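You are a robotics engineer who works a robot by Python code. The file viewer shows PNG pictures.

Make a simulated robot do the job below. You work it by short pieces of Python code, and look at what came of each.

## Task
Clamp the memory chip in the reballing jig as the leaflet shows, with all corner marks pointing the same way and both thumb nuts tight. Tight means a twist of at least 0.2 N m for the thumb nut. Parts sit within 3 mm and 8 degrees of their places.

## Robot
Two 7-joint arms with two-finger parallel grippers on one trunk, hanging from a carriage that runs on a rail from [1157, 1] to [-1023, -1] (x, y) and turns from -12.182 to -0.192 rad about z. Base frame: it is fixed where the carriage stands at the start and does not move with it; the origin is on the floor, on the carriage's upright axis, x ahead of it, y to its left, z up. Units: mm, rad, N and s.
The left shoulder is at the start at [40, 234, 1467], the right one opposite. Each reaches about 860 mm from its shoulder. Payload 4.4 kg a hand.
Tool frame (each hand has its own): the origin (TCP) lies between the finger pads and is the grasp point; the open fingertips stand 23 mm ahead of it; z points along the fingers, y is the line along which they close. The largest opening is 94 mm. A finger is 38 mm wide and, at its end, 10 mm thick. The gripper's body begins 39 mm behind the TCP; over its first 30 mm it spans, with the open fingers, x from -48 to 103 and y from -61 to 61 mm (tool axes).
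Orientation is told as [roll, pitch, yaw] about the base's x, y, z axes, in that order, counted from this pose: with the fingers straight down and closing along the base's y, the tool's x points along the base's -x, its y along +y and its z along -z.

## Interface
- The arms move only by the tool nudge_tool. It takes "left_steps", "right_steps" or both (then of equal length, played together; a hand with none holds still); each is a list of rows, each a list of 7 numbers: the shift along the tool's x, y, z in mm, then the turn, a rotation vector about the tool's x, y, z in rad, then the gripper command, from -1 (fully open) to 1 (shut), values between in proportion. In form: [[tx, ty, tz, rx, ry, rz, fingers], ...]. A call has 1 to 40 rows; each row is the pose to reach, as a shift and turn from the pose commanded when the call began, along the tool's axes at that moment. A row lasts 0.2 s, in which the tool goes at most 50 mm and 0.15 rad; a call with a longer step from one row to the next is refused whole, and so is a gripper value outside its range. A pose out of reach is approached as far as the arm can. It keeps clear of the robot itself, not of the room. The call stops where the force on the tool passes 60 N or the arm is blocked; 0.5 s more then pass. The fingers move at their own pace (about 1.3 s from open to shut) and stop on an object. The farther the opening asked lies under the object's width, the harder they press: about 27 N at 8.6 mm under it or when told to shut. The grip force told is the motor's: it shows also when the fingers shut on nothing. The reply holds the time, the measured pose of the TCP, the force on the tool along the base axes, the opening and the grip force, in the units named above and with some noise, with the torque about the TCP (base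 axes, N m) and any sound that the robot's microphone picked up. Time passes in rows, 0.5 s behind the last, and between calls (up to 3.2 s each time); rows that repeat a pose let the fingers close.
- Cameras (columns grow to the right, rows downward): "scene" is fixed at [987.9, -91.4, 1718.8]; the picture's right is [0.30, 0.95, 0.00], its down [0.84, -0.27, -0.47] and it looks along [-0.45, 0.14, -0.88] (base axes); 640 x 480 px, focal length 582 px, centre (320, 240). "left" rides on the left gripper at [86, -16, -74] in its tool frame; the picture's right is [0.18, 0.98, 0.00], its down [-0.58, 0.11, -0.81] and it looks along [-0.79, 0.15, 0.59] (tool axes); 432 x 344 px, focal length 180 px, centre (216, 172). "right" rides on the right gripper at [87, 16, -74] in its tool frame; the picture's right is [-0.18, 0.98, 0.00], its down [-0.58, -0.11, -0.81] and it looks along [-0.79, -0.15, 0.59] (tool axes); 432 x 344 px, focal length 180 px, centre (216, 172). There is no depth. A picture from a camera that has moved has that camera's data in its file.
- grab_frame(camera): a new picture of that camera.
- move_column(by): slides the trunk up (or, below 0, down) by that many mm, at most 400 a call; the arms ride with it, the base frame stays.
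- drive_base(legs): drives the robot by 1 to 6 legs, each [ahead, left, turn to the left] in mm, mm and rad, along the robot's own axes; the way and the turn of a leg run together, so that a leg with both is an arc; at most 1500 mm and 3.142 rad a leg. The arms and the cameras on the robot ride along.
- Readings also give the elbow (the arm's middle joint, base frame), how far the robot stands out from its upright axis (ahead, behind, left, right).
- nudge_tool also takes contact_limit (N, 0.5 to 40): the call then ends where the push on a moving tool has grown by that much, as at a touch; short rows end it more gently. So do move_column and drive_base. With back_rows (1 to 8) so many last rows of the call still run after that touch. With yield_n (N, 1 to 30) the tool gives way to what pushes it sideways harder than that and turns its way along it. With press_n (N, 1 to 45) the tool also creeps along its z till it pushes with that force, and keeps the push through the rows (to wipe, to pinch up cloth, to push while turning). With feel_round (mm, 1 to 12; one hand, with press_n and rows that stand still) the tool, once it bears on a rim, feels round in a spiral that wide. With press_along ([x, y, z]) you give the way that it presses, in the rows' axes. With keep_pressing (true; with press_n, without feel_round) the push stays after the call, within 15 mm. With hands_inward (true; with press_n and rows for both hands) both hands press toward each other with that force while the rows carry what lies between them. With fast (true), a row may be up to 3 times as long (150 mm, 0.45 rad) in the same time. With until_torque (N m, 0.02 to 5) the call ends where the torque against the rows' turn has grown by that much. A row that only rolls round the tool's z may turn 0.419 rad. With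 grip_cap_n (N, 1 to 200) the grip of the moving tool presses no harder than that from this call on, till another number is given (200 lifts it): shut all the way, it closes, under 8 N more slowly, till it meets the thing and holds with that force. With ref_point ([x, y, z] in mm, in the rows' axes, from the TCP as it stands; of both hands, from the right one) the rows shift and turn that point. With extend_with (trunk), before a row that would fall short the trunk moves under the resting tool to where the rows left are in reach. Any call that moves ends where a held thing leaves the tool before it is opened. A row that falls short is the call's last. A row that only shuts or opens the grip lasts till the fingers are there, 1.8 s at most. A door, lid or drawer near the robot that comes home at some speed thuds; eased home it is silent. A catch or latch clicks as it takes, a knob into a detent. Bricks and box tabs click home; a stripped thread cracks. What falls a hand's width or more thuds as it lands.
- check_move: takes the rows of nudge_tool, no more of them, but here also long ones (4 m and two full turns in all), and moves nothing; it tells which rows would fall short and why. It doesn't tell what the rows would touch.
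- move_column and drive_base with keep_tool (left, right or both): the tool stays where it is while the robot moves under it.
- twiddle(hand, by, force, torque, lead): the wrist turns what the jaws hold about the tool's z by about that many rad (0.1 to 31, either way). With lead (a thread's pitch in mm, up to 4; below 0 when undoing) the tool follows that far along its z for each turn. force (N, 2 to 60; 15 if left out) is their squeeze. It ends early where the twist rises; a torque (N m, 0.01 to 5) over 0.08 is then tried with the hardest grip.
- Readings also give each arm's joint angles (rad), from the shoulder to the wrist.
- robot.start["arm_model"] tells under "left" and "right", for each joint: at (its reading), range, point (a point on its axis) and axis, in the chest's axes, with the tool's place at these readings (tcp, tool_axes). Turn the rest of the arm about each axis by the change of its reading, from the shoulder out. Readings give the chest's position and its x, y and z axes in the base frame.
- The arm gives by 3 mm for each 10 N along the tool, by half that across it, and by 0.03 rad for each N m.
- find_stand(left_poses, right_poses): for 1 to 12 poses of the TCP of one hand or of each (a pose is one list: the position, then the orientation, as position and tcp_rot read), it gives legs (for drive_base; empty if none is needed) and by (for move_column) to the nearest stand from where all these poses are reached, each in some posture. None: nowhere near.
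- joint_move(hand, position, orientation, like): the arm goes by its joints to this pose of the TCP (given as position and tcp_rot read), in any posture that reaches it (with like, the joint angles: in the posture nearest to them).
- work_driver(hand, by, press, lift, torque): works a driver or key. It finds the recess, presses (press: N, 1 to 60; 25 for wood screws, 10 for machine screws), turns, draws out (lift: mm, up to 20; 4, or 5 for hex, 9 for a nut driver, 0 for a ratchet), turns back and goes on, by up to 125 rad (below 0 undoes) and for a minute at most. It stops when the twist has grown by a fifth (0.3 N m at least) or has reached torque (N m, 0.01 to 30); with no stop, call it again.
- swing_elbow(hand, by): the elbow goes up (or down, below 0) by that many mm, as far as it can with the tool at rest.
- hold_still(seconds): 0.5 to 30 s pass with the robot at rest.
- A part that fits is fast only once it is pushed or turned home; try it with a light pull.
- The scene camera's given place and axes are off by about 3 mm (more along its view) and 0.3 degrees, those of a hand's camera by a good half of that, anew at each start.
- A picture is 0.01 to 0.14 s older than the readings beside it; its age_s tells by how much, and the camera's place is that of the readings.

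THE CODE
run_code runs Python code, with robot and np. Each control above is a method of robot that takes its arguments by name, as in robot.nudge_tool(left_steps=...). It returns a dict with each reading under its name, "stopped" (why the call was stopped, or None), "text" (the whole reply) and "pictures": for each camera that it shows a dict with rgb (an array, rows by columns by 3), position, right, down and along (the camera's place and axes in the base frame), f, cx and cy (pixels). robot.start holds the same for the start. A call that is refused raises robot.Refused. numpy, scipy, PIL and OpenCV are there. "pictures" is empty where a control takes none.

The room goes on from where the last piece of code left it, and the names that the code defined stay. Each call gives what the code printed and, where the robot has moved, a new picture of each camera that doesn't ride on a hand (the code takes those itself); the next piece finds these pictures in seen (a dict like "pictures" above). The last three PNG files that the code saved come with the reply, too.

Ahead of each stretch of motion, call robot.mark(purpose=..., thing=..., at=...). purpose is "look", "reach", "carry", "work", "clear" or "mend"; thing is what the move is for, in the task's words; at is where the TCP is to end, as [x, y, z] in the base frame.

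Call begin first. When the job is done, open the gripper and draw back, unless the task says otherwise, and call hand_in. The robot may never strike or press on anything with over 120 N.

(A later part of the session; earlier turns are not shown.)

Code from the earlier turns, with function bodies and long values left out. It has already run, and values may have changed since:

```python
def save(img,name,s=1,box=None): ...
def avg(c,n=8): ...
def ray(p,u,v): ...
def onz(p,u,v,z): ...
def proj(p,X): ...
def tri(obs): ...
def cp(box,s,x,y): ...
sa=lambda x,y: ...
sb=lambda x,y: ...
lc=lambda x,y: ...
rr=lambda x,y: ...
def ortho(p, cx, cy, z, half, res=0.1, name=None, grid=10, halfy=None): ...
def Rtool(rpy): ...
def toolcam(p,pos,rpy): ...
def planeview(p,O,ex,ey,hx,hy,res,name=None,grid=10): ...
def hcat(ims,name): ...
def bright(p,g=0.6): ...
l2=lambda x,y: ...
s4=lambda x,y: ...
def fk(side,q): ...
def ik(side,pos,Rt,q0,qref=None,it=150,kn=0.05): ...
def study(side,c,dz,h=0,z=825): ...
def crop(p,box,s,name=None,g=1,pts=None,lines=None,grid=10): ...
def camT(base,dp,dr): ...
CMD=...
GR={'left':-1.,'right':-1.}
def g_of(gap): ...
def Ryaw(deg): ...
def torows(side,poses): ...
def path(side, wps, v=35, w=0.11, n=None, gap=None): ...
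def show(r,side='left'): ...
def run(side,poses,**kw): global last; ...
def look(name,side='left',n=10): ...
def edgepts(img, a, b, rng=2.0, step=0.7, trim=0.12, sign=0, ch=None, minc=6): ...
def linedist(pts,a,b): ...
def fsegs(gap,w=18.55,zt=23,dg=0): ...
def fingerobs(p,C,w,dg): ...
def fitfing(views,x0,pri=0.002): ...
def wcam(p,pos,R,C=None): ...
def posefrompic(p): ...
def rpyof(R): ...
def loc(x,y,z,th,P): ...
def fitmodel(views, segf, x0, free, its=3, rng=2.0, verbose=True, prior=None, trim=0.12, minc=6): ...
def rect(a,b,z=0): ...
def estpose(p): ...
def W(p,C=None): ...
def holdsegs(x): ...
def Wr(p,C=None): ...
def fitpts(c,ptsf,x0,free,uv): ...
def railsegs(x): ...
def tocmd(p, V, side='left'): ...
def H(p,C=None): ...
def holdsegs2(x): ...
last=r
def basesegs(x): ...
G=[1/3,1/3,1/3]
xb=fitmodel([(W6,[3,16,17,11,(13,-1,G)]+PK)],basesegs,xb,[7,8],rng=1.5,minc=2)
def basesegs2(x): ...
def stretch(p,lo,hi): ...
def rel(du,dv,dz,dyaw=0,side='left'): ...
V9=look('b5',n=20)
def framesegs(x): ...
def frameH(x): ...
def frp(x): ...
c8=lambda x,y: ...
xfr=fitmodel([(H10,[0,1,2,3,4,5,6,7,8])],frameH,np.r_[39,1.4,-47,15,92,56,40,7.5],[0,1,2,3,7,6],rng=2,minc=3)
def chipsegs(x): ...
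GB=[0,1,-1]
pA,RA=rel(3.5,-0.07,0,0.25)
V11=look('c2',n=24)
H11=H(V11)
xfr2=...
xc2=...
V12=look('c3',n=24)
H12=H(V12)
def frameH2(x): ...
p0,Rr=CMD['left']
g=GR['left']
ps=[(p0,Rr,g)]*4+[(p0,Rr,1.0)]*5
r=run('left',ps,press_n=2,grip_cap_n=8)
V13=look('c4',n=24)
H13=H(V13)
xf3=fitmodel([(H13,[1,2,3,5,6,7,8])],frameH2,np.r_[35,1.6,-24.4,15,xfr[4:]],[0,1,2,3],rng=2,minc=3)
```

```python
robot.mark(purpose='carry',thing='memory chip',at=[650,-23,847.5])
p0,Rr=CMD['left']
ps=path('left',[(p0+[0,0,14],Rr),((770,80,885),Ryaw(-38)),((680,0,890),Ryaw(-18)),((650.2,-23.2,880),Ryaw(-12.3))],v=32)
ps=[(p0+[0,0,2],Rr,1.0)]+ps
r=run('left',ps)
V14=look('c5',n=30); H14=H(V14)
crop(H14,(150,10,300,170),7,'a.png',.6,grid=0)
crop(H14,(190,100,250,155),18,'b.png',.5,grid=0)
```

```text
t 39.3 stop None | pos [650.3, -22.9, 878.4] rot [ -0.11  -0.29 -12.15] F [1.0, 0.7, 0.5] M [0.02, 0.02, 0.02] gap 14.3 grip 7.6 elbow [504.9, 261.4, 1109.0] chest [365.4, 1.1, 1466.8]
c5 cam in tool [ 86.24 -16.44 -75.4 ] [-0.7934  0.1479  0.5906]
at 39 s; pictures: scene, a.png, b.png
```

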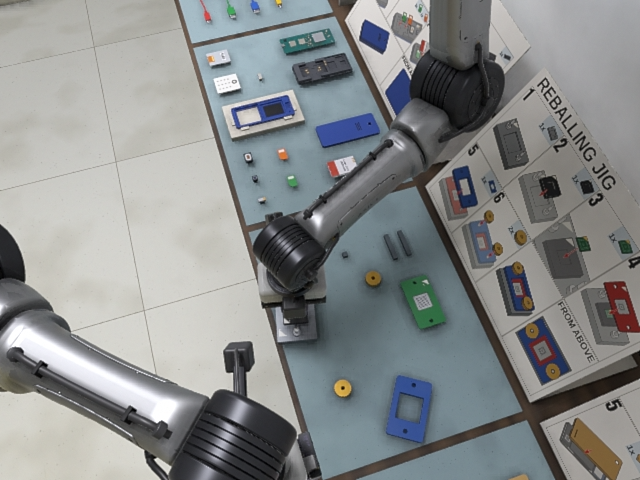

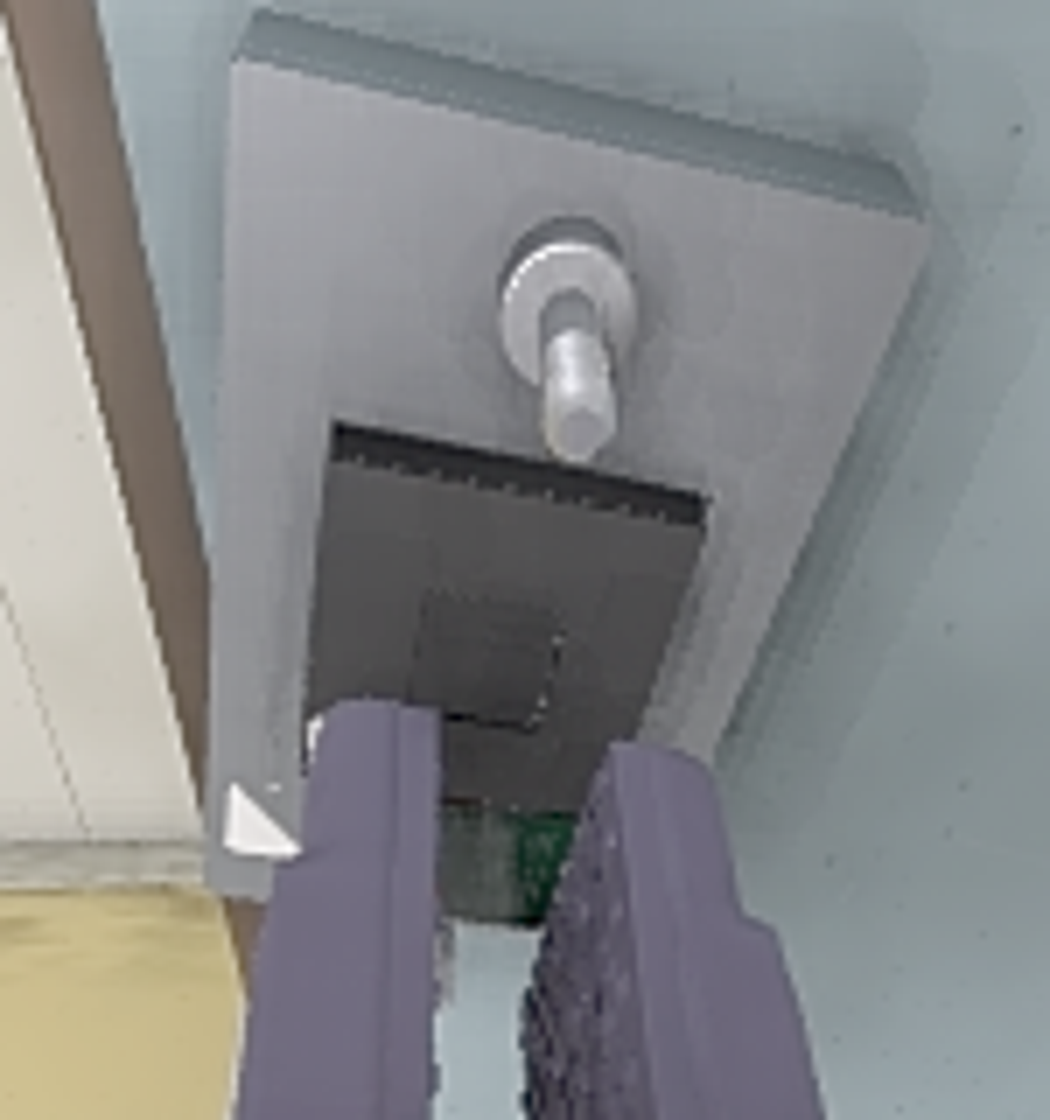

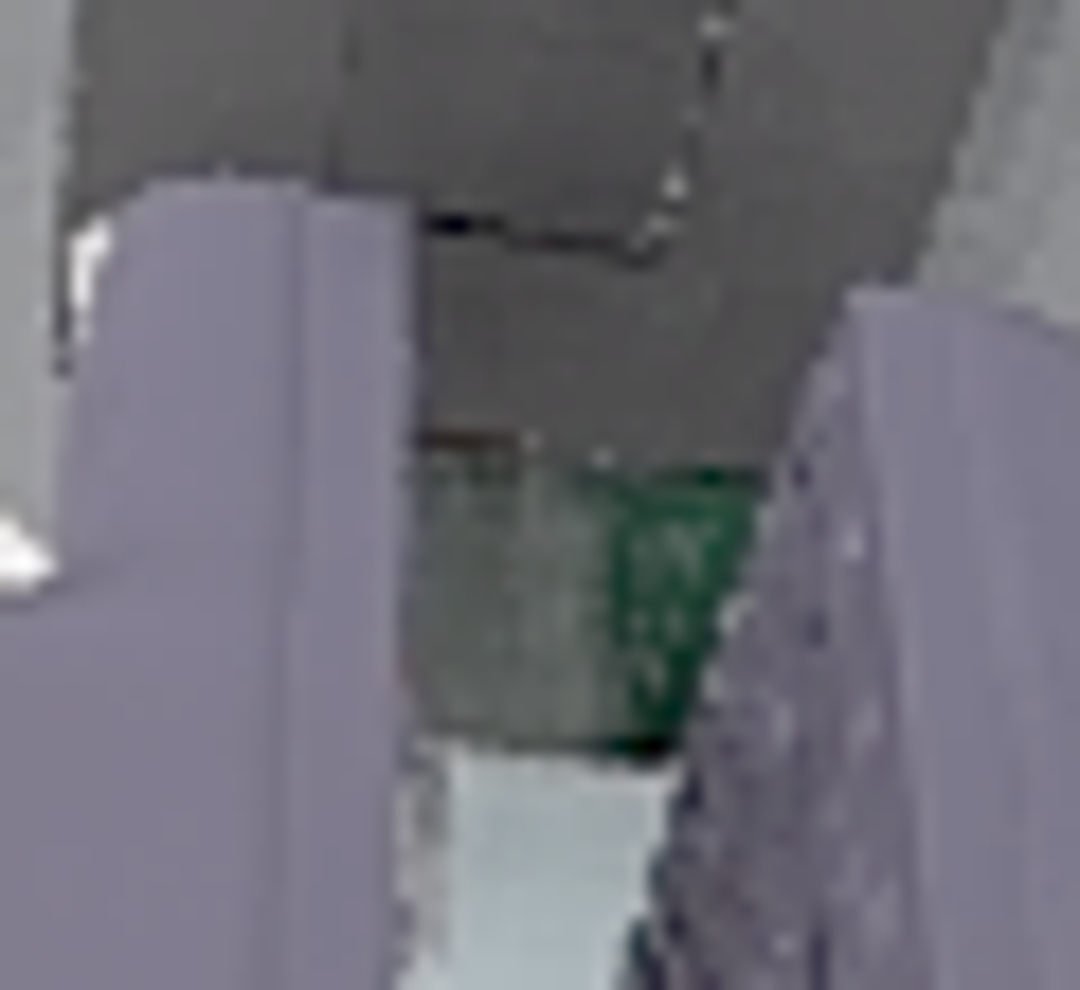

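```python
H9=H(V9)
def baseH(x):
    a,b,p=x[4:7]
    S=[((-a/2,b/2,0),(-a/2,-b/2,0)),((-a/2,-b/2,0),(20,-b/2,0)),((-a/2,b/2,0),(15,b/2,0)),((a/2,-20,0),(a/2,-8,0)),((a/2,10,0),(a/2,30,0)),((-p/2,p/2,0),(-p/2,8,0)),((-p/2,-4,0),(-p/2,-p/2,0))]
    return loc(*x[:4],S)
xb9=fitmodel([(H9,[0,1,2,3,4,5,6])],baseH,np.r_[-0.6,0,-67,0,xb[4:]],[0,1,2,3,4,6],rng=2.5,minc=2,its=4)
xh9=fitmodel([(H9,[0,1,2,(3,-1,G)])],holdsegs,np.r_[xb9[0],xb9[1],xb9[2]+5.8,0,40,5.8,16],[0,1,2,3],rng=1.2,minc=2)
xh9b=fitmodel([(H9,[0,1,2])],holdsegs,np.r_[xb9[0],xb9[1],xb9[2]+6,0,40,5.8,16],[0,1,3,4],rng=1.5,minc=2)
xb14=fitmodel([(H14,[0,1,2,5,6])],baseH,np.r_[-1,0,-61,0,xb9[4:]],[0,1,2,3],rng=2.5,minc=2,its=4)
def holdH(x):
    s=x[4]/2;p=x[6]/2
    return loc(*x[:4],[((-s,-s,0),(5,-s,0)),((12,s,0),(-s,s,0)),((-s,s,0),(-s,-s,0)),((p,-3,0),(p,p,0))])
xh14=fitmodel([(H14,[0,1,(2,-1,G),(3,1,G)])],holdH,np.r_[xb14[0],xb14[1],xb14[2]+5.8,xb14[3],40,5.8,16],[0,1,2,3],rng=1.2,minc=2)
def chipH(x):
    s=x[4]/2
    return loc(*x[:4],[((s,-3,0),(s,s,0)),((-s,s,-x[5]),(-s,-3,-x[5])),((-s,s,0),(-s,-3,0))])
xc14=fitmodel([(H14,[0])],chipH,[-1.4,0,-23.1,0,15,1.2],[0],rng=1.5,minc=2)
xc13=fitmodel([(H13,[(1,1,[0,0,1])])],chipH,[-1.4,0,-23.1,0,15,1.2],[0],rng=1.5,minc=2)
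xc13=fitmodel([(H13,[(0,0,GB)])],chipH,[-1.4,0,-23.1,0,15,1.2],[0],rng=1.5,minc=2)
ims=[]
for V,x in ((V9,xh9),(V14,xh14)):
    c,s=np.cos(np.radians(x[3])),np.sin(np.radians(x[3]))
    q=H(V); m=q['rgb'][90:100,215:225].mean()
    ims.append(planeview(stretch(q,m*0.4,m*1.6),x[:3],[c,s,0],[-s,c,0],24,24,0.08,None,4))
hcat(ims,'b.png')
hcat([planeview(bright(H(V),.6),[0,0,-23.1],[1,0,0],[0,1,0],12,12,0.06,None,2) for V in (V12,V13,V14)],'a.png')
```

```text
res [(0, 0, 107, 0.02, 0.21), (0, 1, 100, -0.03, 0.49), (0, 2, 89, -0.0, 0.2), (0, 3, 12, -0.24, 0.19), (0, 4, 19, 0.69, 0.7), (0, 5, 17, -0.02, 0.12), (0, 6, 24, -0.07, 0.12)]
  x [  0.56  -1.3  -68.43  -0.4   96.31  64.    41.62  15.15   3.4 ]
  res [(0, 0, 42, 0.0, 0.17), (0, 1, 46, -0.0, 0.34), (0, 2, 46, -0.0, 0.14), (0, 3, 57, -0.1, 0.52)]
  x [  0.35  -1.69 -62.23   0.11  40.     5.8   16.  ]
  res [(0, 0, 42, -0.03, 0.19), (0, 1, 45, 0.02, 0.32), (0, 2, 47, 0.01, 0.15)]
  x [ 3.600e-01 -1.670e+00 -6.243e+01 -1.000e-02  4.013e+01  5.800e+00
  1.600e+01]
  res [(0, 0, 112, -0.09, 0.18), (0, 1, 103, 0.02, 0.51), (0, 2, 93, -0.09, 0.14), (0, 5, 18, -0.01, 0.18), (0, 6, 25, 0.0, 0.1)]
  x [ -2.59   0.11 -61.68  -0.23  96.31  64.    41.62  15.15   3.4 ]
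  res [(0, 0, 34, -0.0, 0.16), (0, 1, 40, -0.0, 0.24), (0, 2, 60, -0.06, 0.58), (0, 3, 14, -0.03, 0.22)]
  x [ -2.9   -0.43 -55.19   0.45  40.     5.8   16.  ]
  res [(0, 0, 15, 0.01, 0.13)]
  x [ -1.13   0.   -23.1    0.    15.     1.2 ]
  res [(0, 1, 16, 0.0, 0.17)]
  x [ -1.06   0.   -23.1    0.    15.     1.2 ]
  res [(0, 0, 15, -0.0, 0.21)]
  x [ -1.14   0.   -23.1    0.    15.     1.2 ]
at 39 s; pictures: b.png, a.png
```

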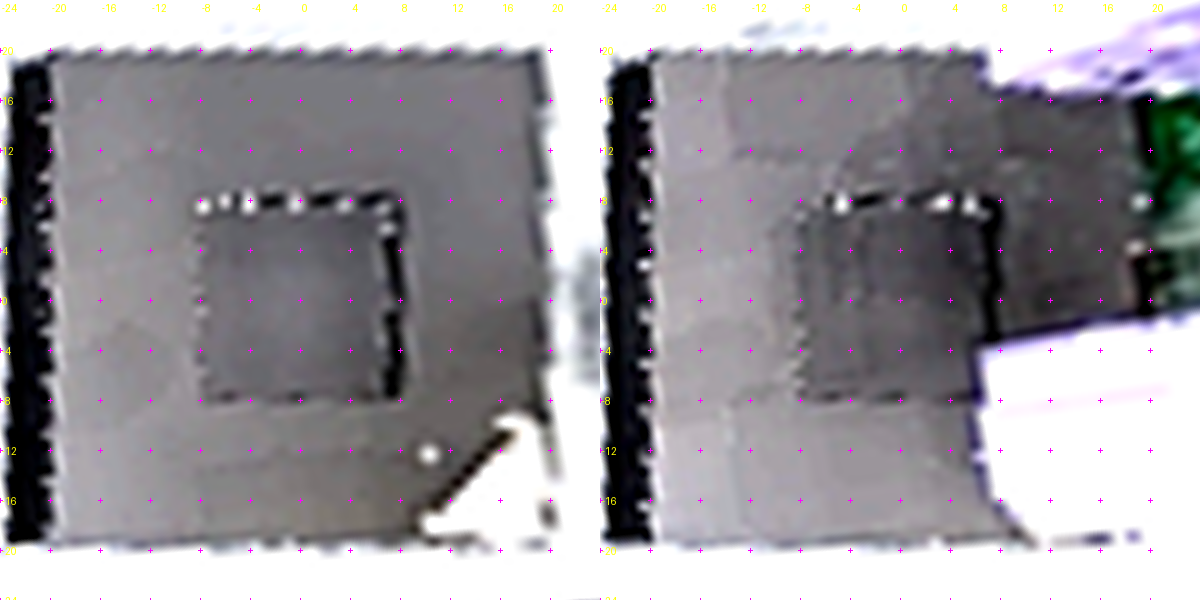

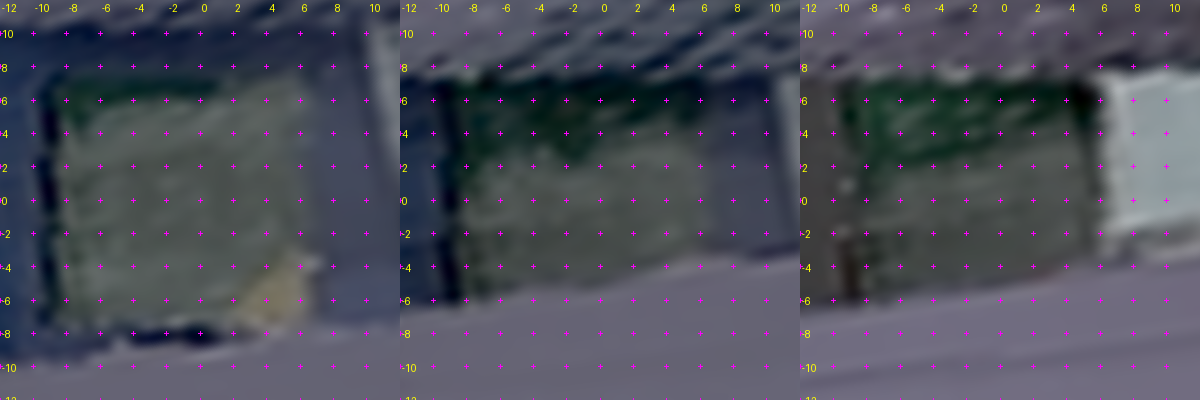

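```python
pA,RA=rel(-1.8,-0.5,0,0.2)
r=run('left',path('left',[(pA+[0,0,-14],RA),(pA+[0,0,-28.5],RA)],v=9))
V15=look('c6',n=30); H15=H(V15)
def baseL(x):
    a,b,p=x[4:7]
    S=[((-a/2,b/2,0),(-a/2,-b/2,0)),((-a/2,-b/2,0),(10,-b/2,0)),((-a/2,b/2,0),(-15,b/2,0)),((a/2,-6,0),(a/2,0,0)),((a/2,10,0),(a/2,14,0)),((-p/2,p/2,0),(-p/2,8,0)),((-p/2,-4,0),(-p/2,-p/2,0))]
    return loc(*x[:4],S)
xb15=fitmodel([(H15,[0,1,2,5,6])],baseL,np.r_[-0.8,0.5,-32.8,-0.4,xb9[4:]],[0,1,2,3],rng=2.5,minc=2,its=4)
def holdL(x):
    s=x[4]/2;p=x[6]/2
    return loc(*x[:4],[((-s,-s,0),(-16,-s,0)),((-16,s,0),(-s,s,0)),((-s,s,0),(-s,-s,0)),((s,-2,0),(s,p,0))])
crop(H15,(160,60,290,180),9,'a.png',.5,grid=0)
m=H15['rgb'][112:116,215:225].mean()
planeview(stretch(H15,0,m*2.2),[0,0,xb15[2]+6.2],[1,0,0],[0,1,0],28,26,0.05,'b.png',2)
```

```text
t 40.6 stop None | pos [648.6, -23.6, 849.5] rot [ -0.11  -0.29 -12.32] F [-0.2, 0.7, -0.2] M [0.03, 0.04, 0.02] gap 14.3 grip 7.3 elbow [503.9, 253.5, 1104.9] chest [365.2, 1.0, 1466.8]
c6 cam in tool [ 85.63 -15.04 -75.5 ] [-0.7915  0.15    0.5927]
  res [(0, 0, 130, -0.01, 0.21), (0, 1, 96, -0.08, 0.57), (0, 2, 60, 0.01, 0.13), (0, 5, 20, -0.04, 0.25), (0, 6, 28, -0.0, 0.11)]
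  x [ -0.12   1.02 -32.26  -0.15  96.31  64.    41.62  15.15   3.4 ]
at 41 s; pictures: scene, a.png, b.png
```

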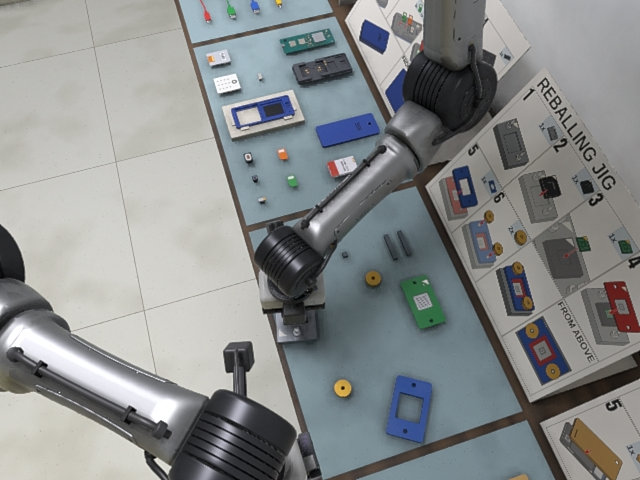

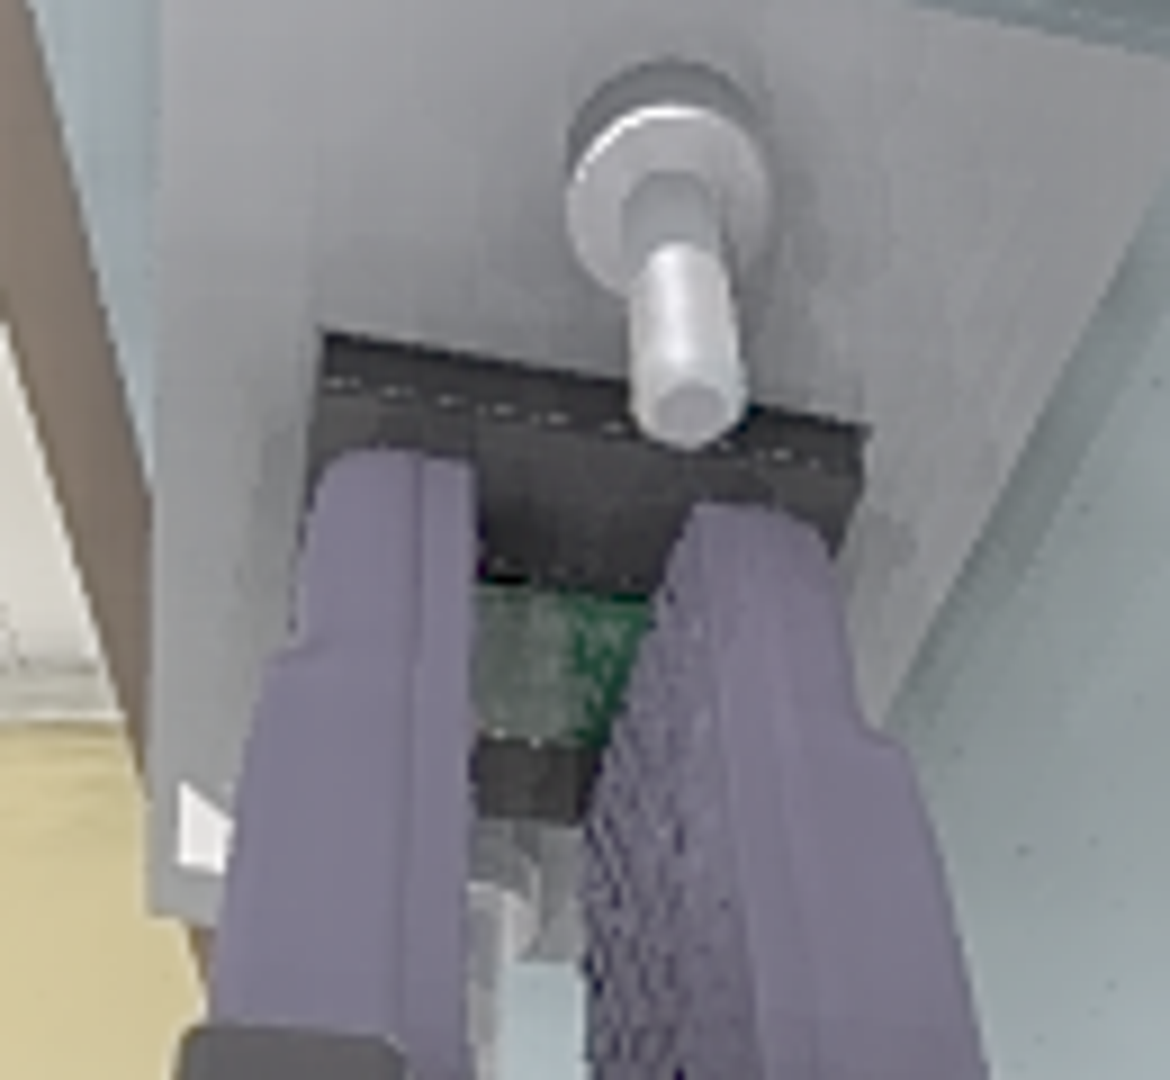

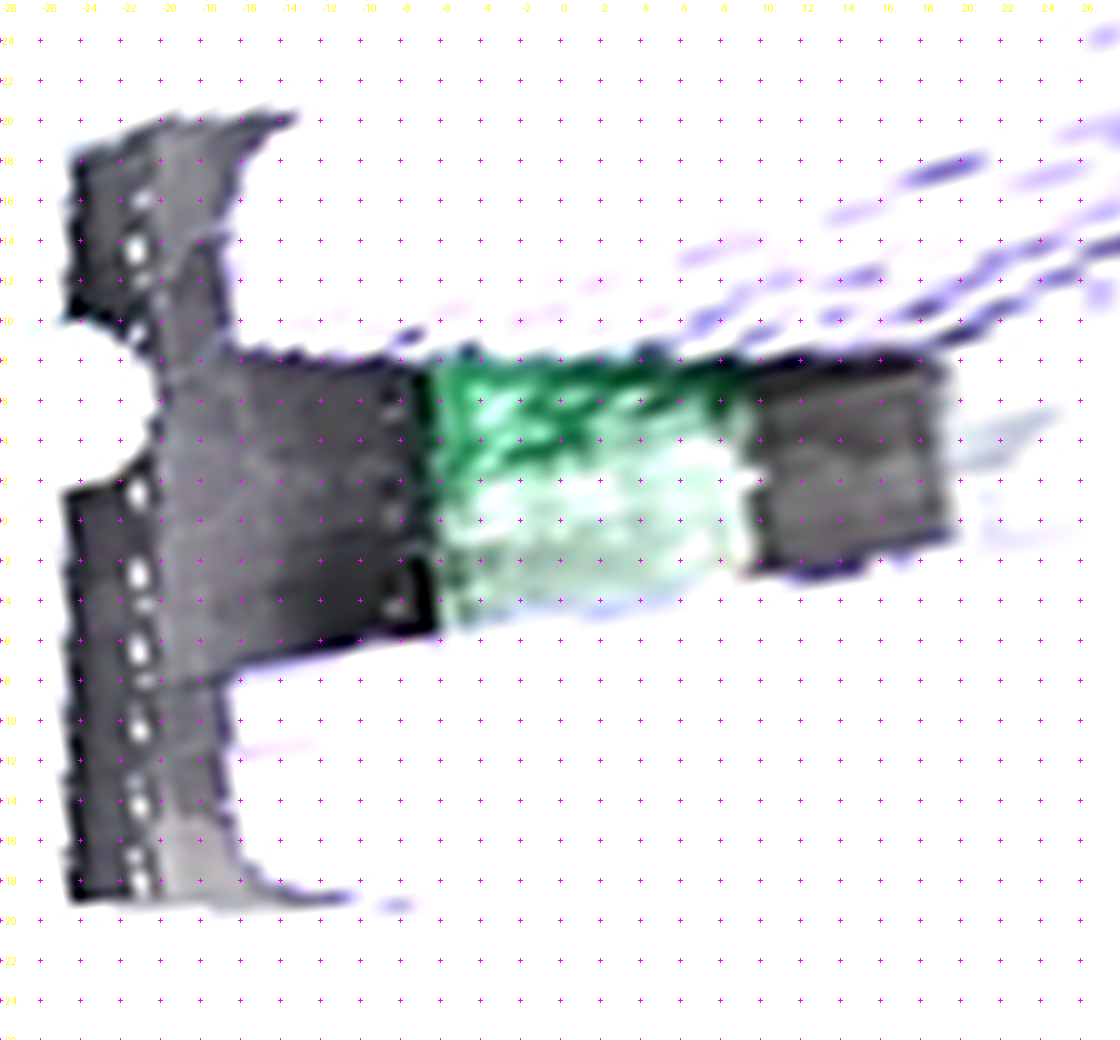

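```python
pA,RA=rel(0.7,0.3,0,0.2)
r=run('left',[(pA+[0,0,-0.5],RA,1.0),(pA+[0,0,-1.3],RA,1.0)])
def chipcheck(name,x0):
    V=look(name,n=30); Hh=H(V)
    xb_=fitmodel([(Hh,[0,1,2,5,6])],baseL,np.r_[x0,xb9[4:]],[0,1,2,3],rng=2,minc=2,its=4)
    xh_=fitmodel([(Hh,[0,1,3])],holdL,np.r_[xb_[0]-.25,xb_[1]-.45,xb_[2]+6.2,xb_[3]+.4,40,5.8,16],[0,1],rng=1.2,minc=2,trim=0.05)
    xc_=fitmodel([(Hh,[(2,-1,[0,1,0]),(0,0,[0,1,0])])],chipH,[-1.1,0,-23.1,0,15,1.2],[0],rng=1.2,minc=2)
    m=Hh['rgb'][112:116,215:225].mean()
    planeview(stretch(Hh,0,m*2.2),[0,0,xb_[2]+6.2],[1,0,0],[0,1,0],28,26,0.05,'b.png',2)
    return V,xb_,xh_
V16,xb16,xh16=chipcheck('c7',[-0.8,0.7,-31,-0.3])
```

```text
t 41.3 stop None | pos [650.1, -24.3, 847.8] rot [  0.    -0.29 -11.8 ] F [0.8, 0.2, -0.4] M [0.0, -0.03, -0.01] gap 14.3 grip 7.1 elbow [502.4, 251.5, 1106.4] chest [365.3, 1.0, 1466.8]
c7 cam in tool [ 86.82 -16.38 -75.14] [-0.7931  0.1491  0.5905]
  res [(0, 0, 132, 0.01, 0.2), (0, 1, 98, -0.05, 0.57), (0, 2, 61, 0.0, 0.17), (0, 5, 19, -0.03, 0.3), (0, 6, 29, 0.09, 0.11)]
  x [ -1.26   0.86 -31.09  -0.66  96.31  64.    41.62  15.15   3.4 ]
  res [(0, 0, 7, -0.08, 0.12), (0, 1, 7, -0.12, 0.31), (0, 3, 15, 0.08, 0.17)]
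  x [ -1.85   0.29 -24.89  -0.26  40.     5.8   16.  ]
  res [(0, 2, 16, 0.02, 0.22), (0, 0, 12, 0.14, 0.53)]
  x [ -1.06   0.   -23.1    0.    15.     1.2 ]
at 41 s; pictures: scene, b.png
```

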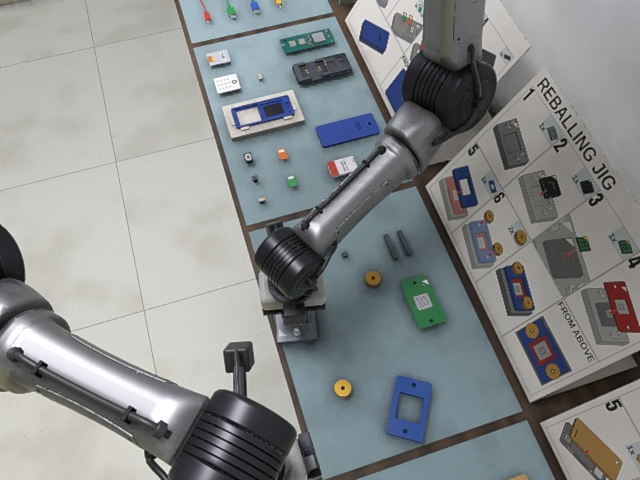

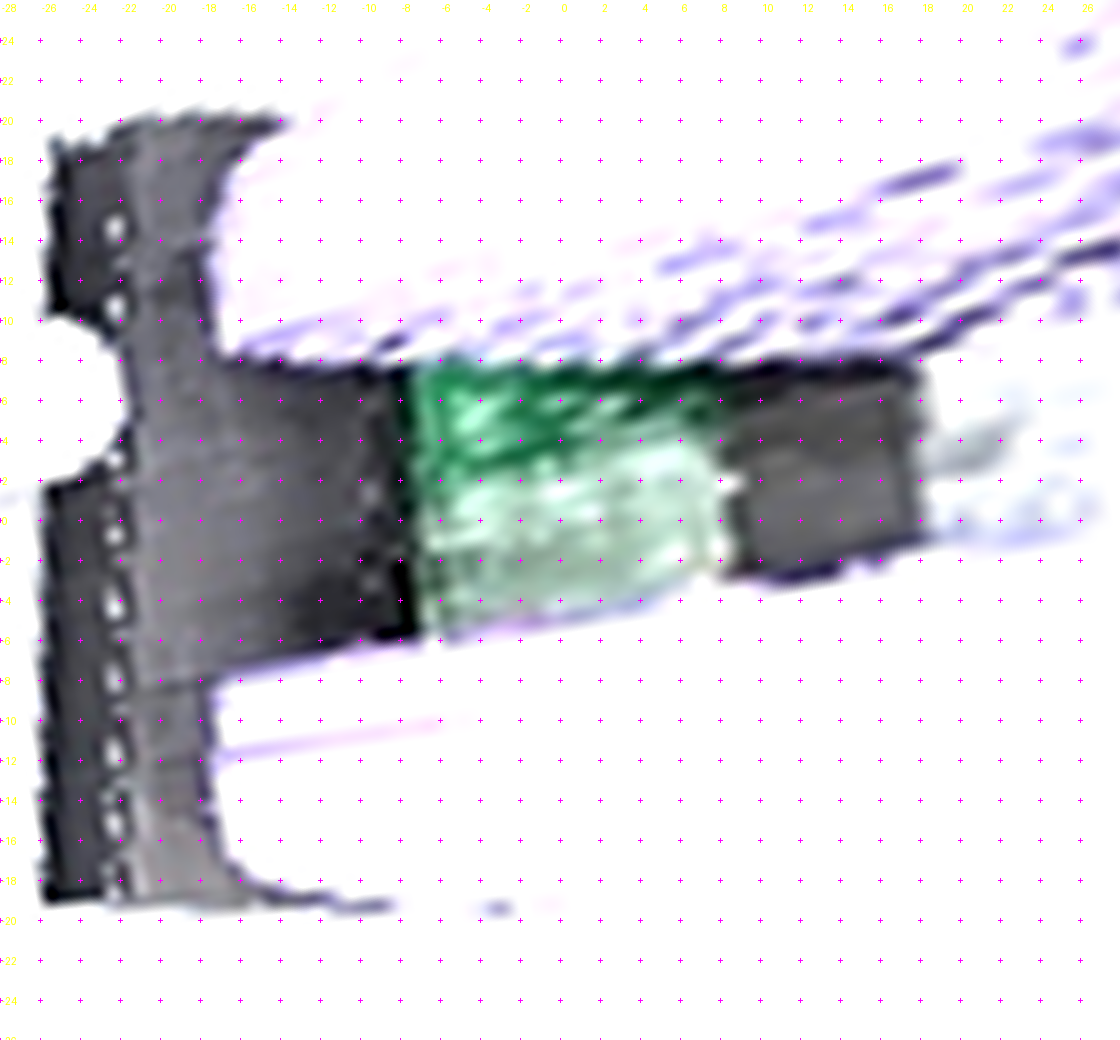

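```python
pA,RA=rel(-0.45,0.15,0,-0.2)
r=run('left',[(pA+[0,0,z],RA,1.0) for z in (0,-0.2,-0.5,-0.8,-1.1,-1.4,-1.7,-2.0,-2.3,-2.6)],contact_limit=2)
V17,xb17,xh17=chipcheck('c8',[-0.8,0.7,-30.5,-0.4])
```

```text
t 44.1 stop stopped in row 10 (left hand): the force on the tool changed by as much as was asked; the commanded pose now lies on the row's line, as far along as the tool got | pos [648.8, -24.2, 845.5] rot [  0.    -0.29 -11.8 ] F [0.1, -0.5, 1.1] M [0.01, -0.02, -0.02] gap 14.3 grip 7.4 elbow [503.6, 254.4, 1105.3] chest [365.3, 1.0, 1466.8]
c8 cam in tool [ 86.56 -14.18 -76.43] [-0.7931  0.1475  0.591 ]
  res [(0, 0, 132, -0.0, 0.21), (0, 1, 97, -0.02, 0.62), (0, 2, 60, 0.0, 0.14), (0, 5, 20, -0.02, 0.53), (0, 6, 29, -0.0, 0.1)]
  x [ -0.22   0.95 -29.74  -0.68  96.31  64.    41.62  15.15   3.4 ]
  res [(0, 0, 7, -0.02, 0.18), (0, 1, 7, -0.09, 0.17), (0, 3, 15, -0.01, 0.17)]
  x [ -0.8    0.41 -23.54  -0.28  40.     5.8   16.  ]
  res [(0, 2, 16, -0.1, 0.22), (0, 0, 14, -0.1, 0.39)]
  x [ -1.09   0.   -23.1    0.    15.     1.2 ]
at 44 s; pictures: scene, b.png
```

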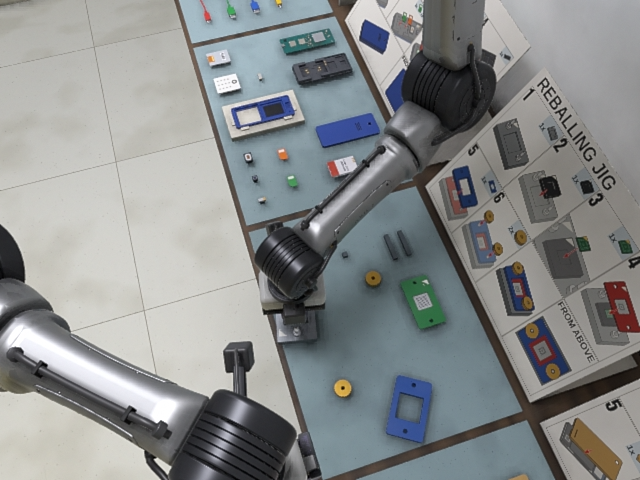

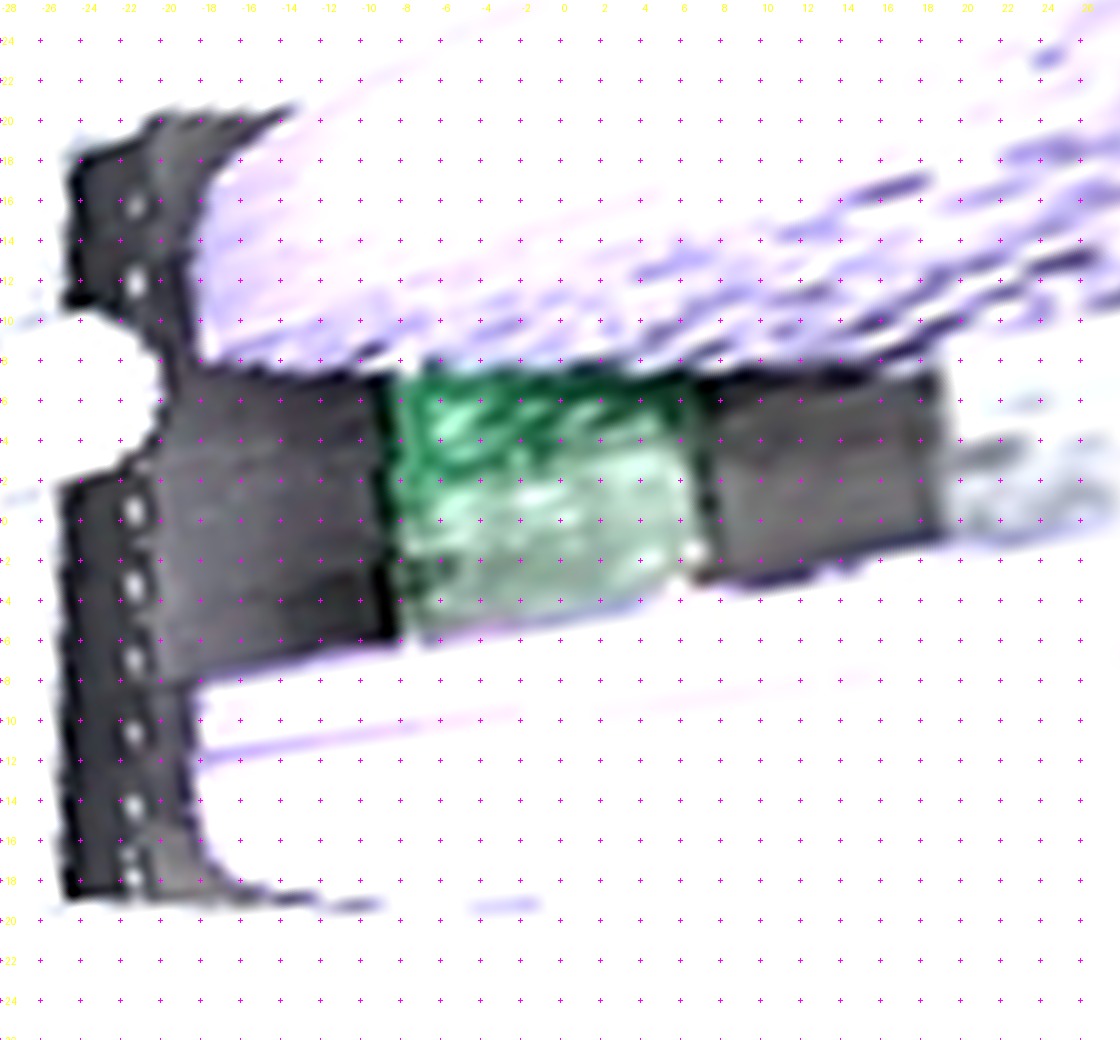

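```python
pA,RA=rel(0.8,0.35,0,0); p0=CMD['left'][0]
r=run('left',[(p0+[0,0,0.6],RA,1.0),(pA+[0,0,0.7],RA,1.0)])
V18,xb18,xh18=chipcheck('c9',[-1.3,0.6,-30.3,-0.6])
print('pocket-chip',xb18[0]-0.27+1.76,xb18[1]-0.48+0.05,'gap',-29.74-xb18[2])
```

```text
t 44.5 stop None | pos [648.8, -24.1, 845.5] rot [  0.    -0.29 -11.8 ] F [0.3, 0.2, 0.2] M [-0.01, 0.03, 0.03] gap 14.3 grip 7.3 elbow [503.6, 254.4, 1105.3] chest [365.3, 0.9, 1466.8]
c9 cam in tool [ 86.56 -14.18 -76.43] [-0.7931  0.1475  0.5909]
  res [(0, 0, 134, 0.02, 0.24), (0, 1, 94, -0.1, 0.73), (0, 2, 61, 0.0, 0.32), (0, 5, 3, -1.18, 0.99)]
  x [ -1.91   0.9  -29.61  -0.66  96.31  64.    41.62  15.15   3.4 ]
  res [(0, 0, 7, -0.01, 0.11), (0, 1, 7, -0.09, 0.21), (0, 3, 15, -0.01, 0.17)]
  x [ -0.95   0.37 -23.41  -0.26  40.     5.8   16.  ]
  res [(0, 2, 16, -0.05, 0.22), (0, 0, 15, -0.1, 0.35)]
  x [ -1.09   0.   -23.1    0.    15.     1.2 ]
pocket-chip -0.42331955543184097 0.4693180850834467 gap -0.1276113110341477
at 45 s; pictures: scene, b.png
```

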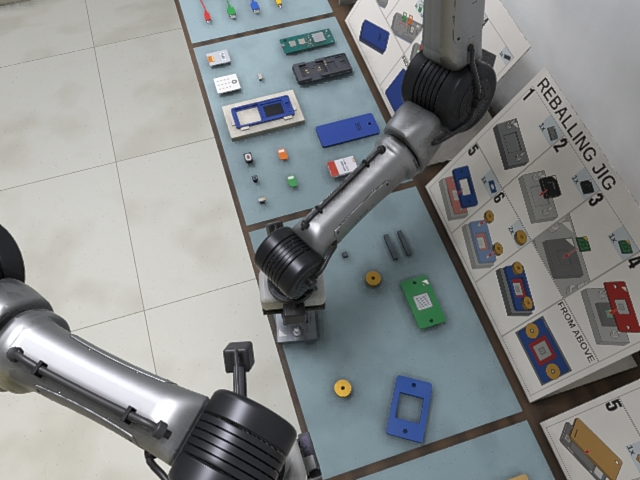

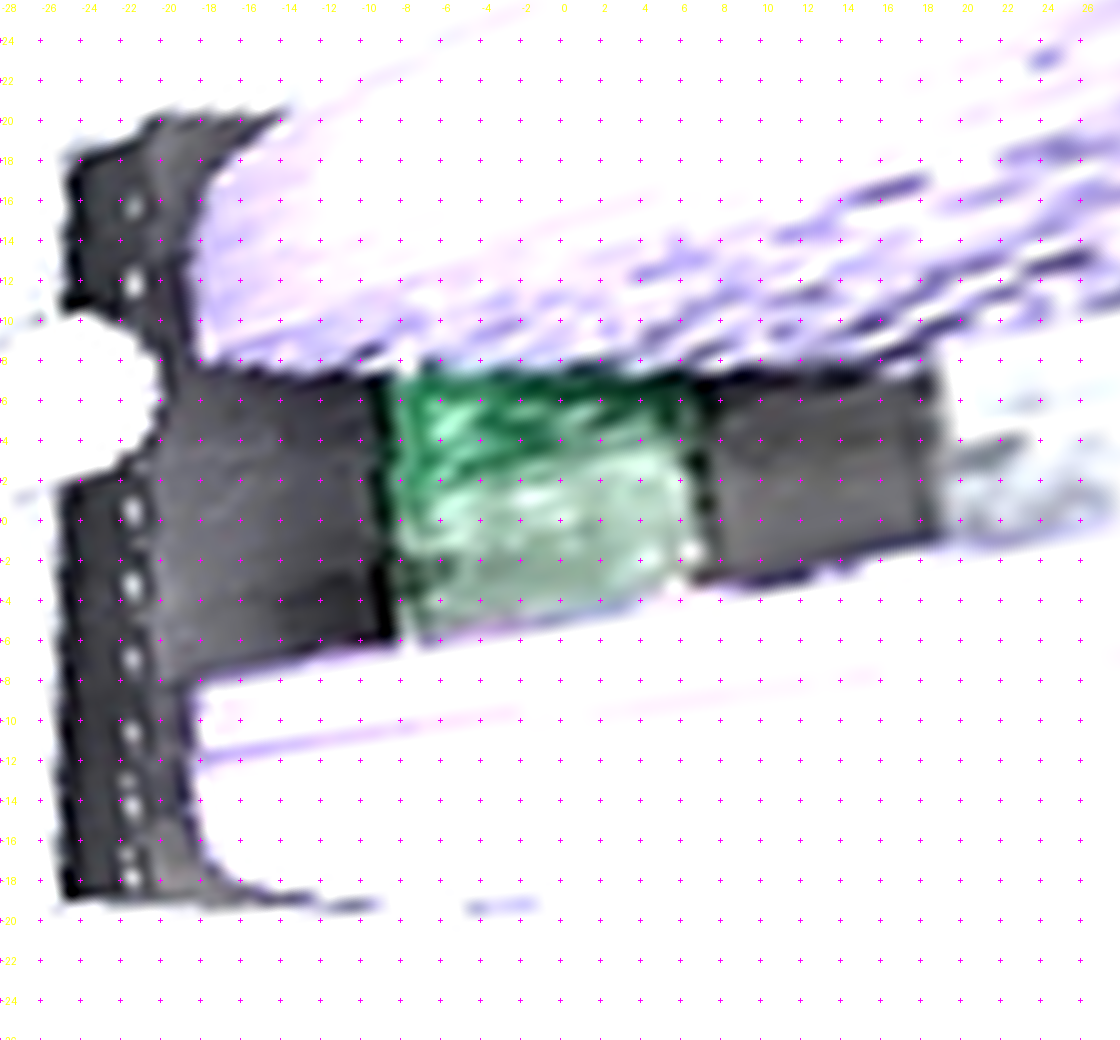

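```python
print(last['text'][:420])
r=robot.hold_still(seconds=0.6); last=r; show(r); print(r.get('left_mean force'))
V19=look('c10',n=30)
d=np.abs(V19['rgb'].astype(float)-V17['rgb']); print(d[20:100,170:290].mean(), np.abs(V18['rgb'].astype(float)-V17['rgb'])[20:100,170:290].mean())
V19,xb19,xh19=chipcheck('c10',[-0.5,0.8,-29.9,-0.6])
```

```text
clock: 44.5
left_position: [648.8, -24.1, 845.5]
left_tcp_rot: [0.0, -0.005, -0.206]
left_wrist_force: [0.3, 0.2, 0.2]
left_moment: [-0.01, 0.03, 0.03]
left_finger_gap: 14.3
left_grip_force: 7.3
left_joint angles: [0.237, 0.127, -1.189, 1.384, 0.271, -1.36, 0.911]
left_elbow: [503.6, 254.4, 1105.3]
right_position: [911.0, -132.2, 1105.4]
right_tcp_rot: [0.002, 0.001, 0.004]
right_wrist_force: [0.1, 0.3, -0.7]
right_m
t 45.1 stop None | pos [648.8, -24.1, 845.5] rot [  0.    -0.29 -11.8 ] F [0.5, -0.5, 0.3] M [-0.01, 0.0, 0.0] gap 14.3 grip 7.5 elbow [503.6, 254.4, 1105.3] chest [365.3, 0.9, 1466.8]
[0.03, 0.19, 0.63]
c10 cam in tool [ 86.46 -14.16 -76.43] [-0.7931  0.1475  0.591 ]
2.8728125 1.9186458333333334
c10 cam in tool [ 86.46 -14.16 -76.43] [-0.7931  0.1475  0.591 ]
  res [(0, 0, 132, -0.06, 0.2), (0, 1, 94, -0.04, 0.7), (0, 2, 59, -0.01, 0.12), (0, 5, 20, -0.02, 0.4), (0, 6, 29, 0.1, 0.11)]
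  x [ -0.27   0.79 -29.63  -0.67  96.31  64.    41.62  15.15   3.4 ]
  res [(0, 0, 7, -0.01, 0.19), (0, 1, 7, -0.09, 0.2), (0, 3, 15, 0.0, 0.18)]
  x [ -0.92   0.31 -23.43  -0.27  40.     5.8   16.  ]
  res [(0, 2, 16, -0.05, 0.22), (0, 0, 14, -0.05, 0.31)]
  x [ -1.07   0.   -23.1    0.    15.     1.2 ]
at 45 s; pictures: scene, b.png
```

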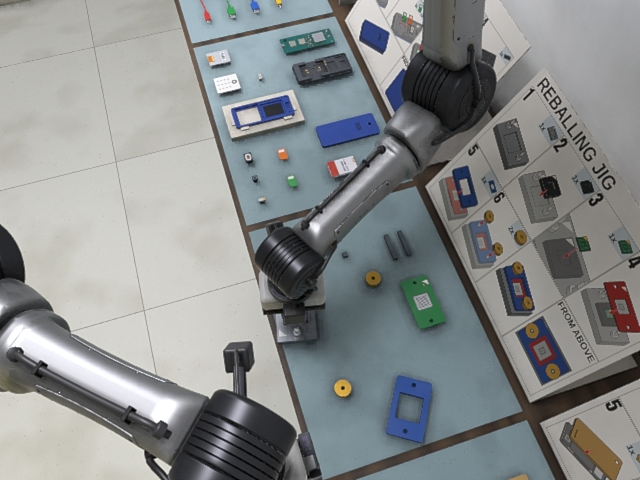

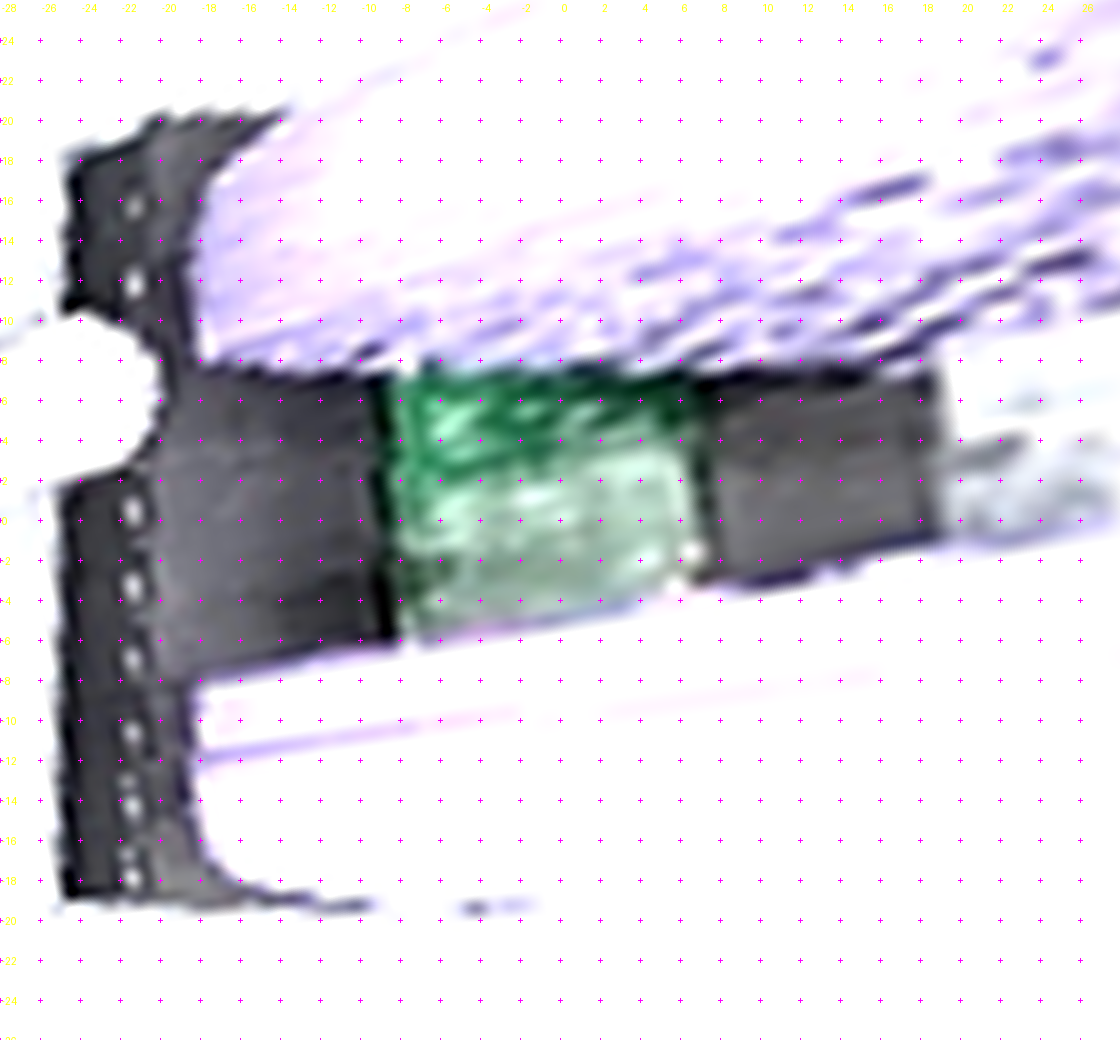

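```python
def step(du,dv,dz,dyaw=0,n=2):
    pA,RA=rel(du,dv,dz,dyaw); return run('left',[(pA,RA,GR['left'])]*n)
def bfit(name,x0):
    V=look(name,n=24); Hh=H(V)
    x=fitmodel([(Hh,[0,1,2,5,6])],baseL,np.r_[x0,xb9[4:]],[0,1,2,3],rng=3,minc=2,its=5)
    x=fitmodel([(Hh,[0,1,2,5,6])],baseL,x,[0,1,2,3],rng=1.5,minc=2,its=2,verbose=False)
    xh_=fitmodel([(Hh,[0,1,3])],holdL,np.r_[x[0]-.45,x[1]-.45,x[2]+6.2,x[3]+.4,40,5.8,16],[0,1],rng=1.2,minc=2,trim=0.05)
    print('pocket-chip',(x[0]-0.3+1.8).round(2),(x[1]-0.48+0.05).round(2),'gap',(-29.68-x[2]).round(2))
    m=Hh['rgb'][112:116,215:225].mean()
    planeview(stretch(Hh,0,m*2.2),[0,0,x[2]+6.2],[1,0,0],[0,1,0],28,26,0.05,'b.png',2)
    return V,x
step(0.8,0.25,0.4,n=3)
V20,x20=bfit('c11',[-0.7,0.6,-30,-0.6])
```

```text
t 45.8 stop None | pos [649.7, -25.5, 847.4] rot [  0.    -0.29 -11.8 ] F [-1.3, 0.2, 0.0] M [0.0, 0.0, 0.01] gap 14.3 grip 7.1 elbow [502.6, 251.4, 1108.6] chest [365.3, 1.0, 1466.8]
c11 cam in tool [ 87.55 -12.86 -75.34] [-0.792   0.149   0.5922]
  res [(0, 0, 132, 0.01, 0.2), (0, 1, 98, -0.05, 0.58), (0, 2, 61, 0.01, 0.12), (0, 5, 18, -0.08, 0.29), (0, 6, 29, 0.08, 0.12)]
  x [ -1.12   1.01 -30.78  -0.61  96.31  64.    41.62  15.15   3.4 ]
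  res [(0, 0, 7, -0.12, 0.29), (0, 1, 7, -0.18, 0.35), (0, 3, 15, -0.01, 0.24)]
  x [ -1.77   0.46 -24.59  -0.2   40.     5.8   16.  ]
pocket-chip 0.38 0.6 gap 1.11
at 46 s; pictures: scene, b.png
```

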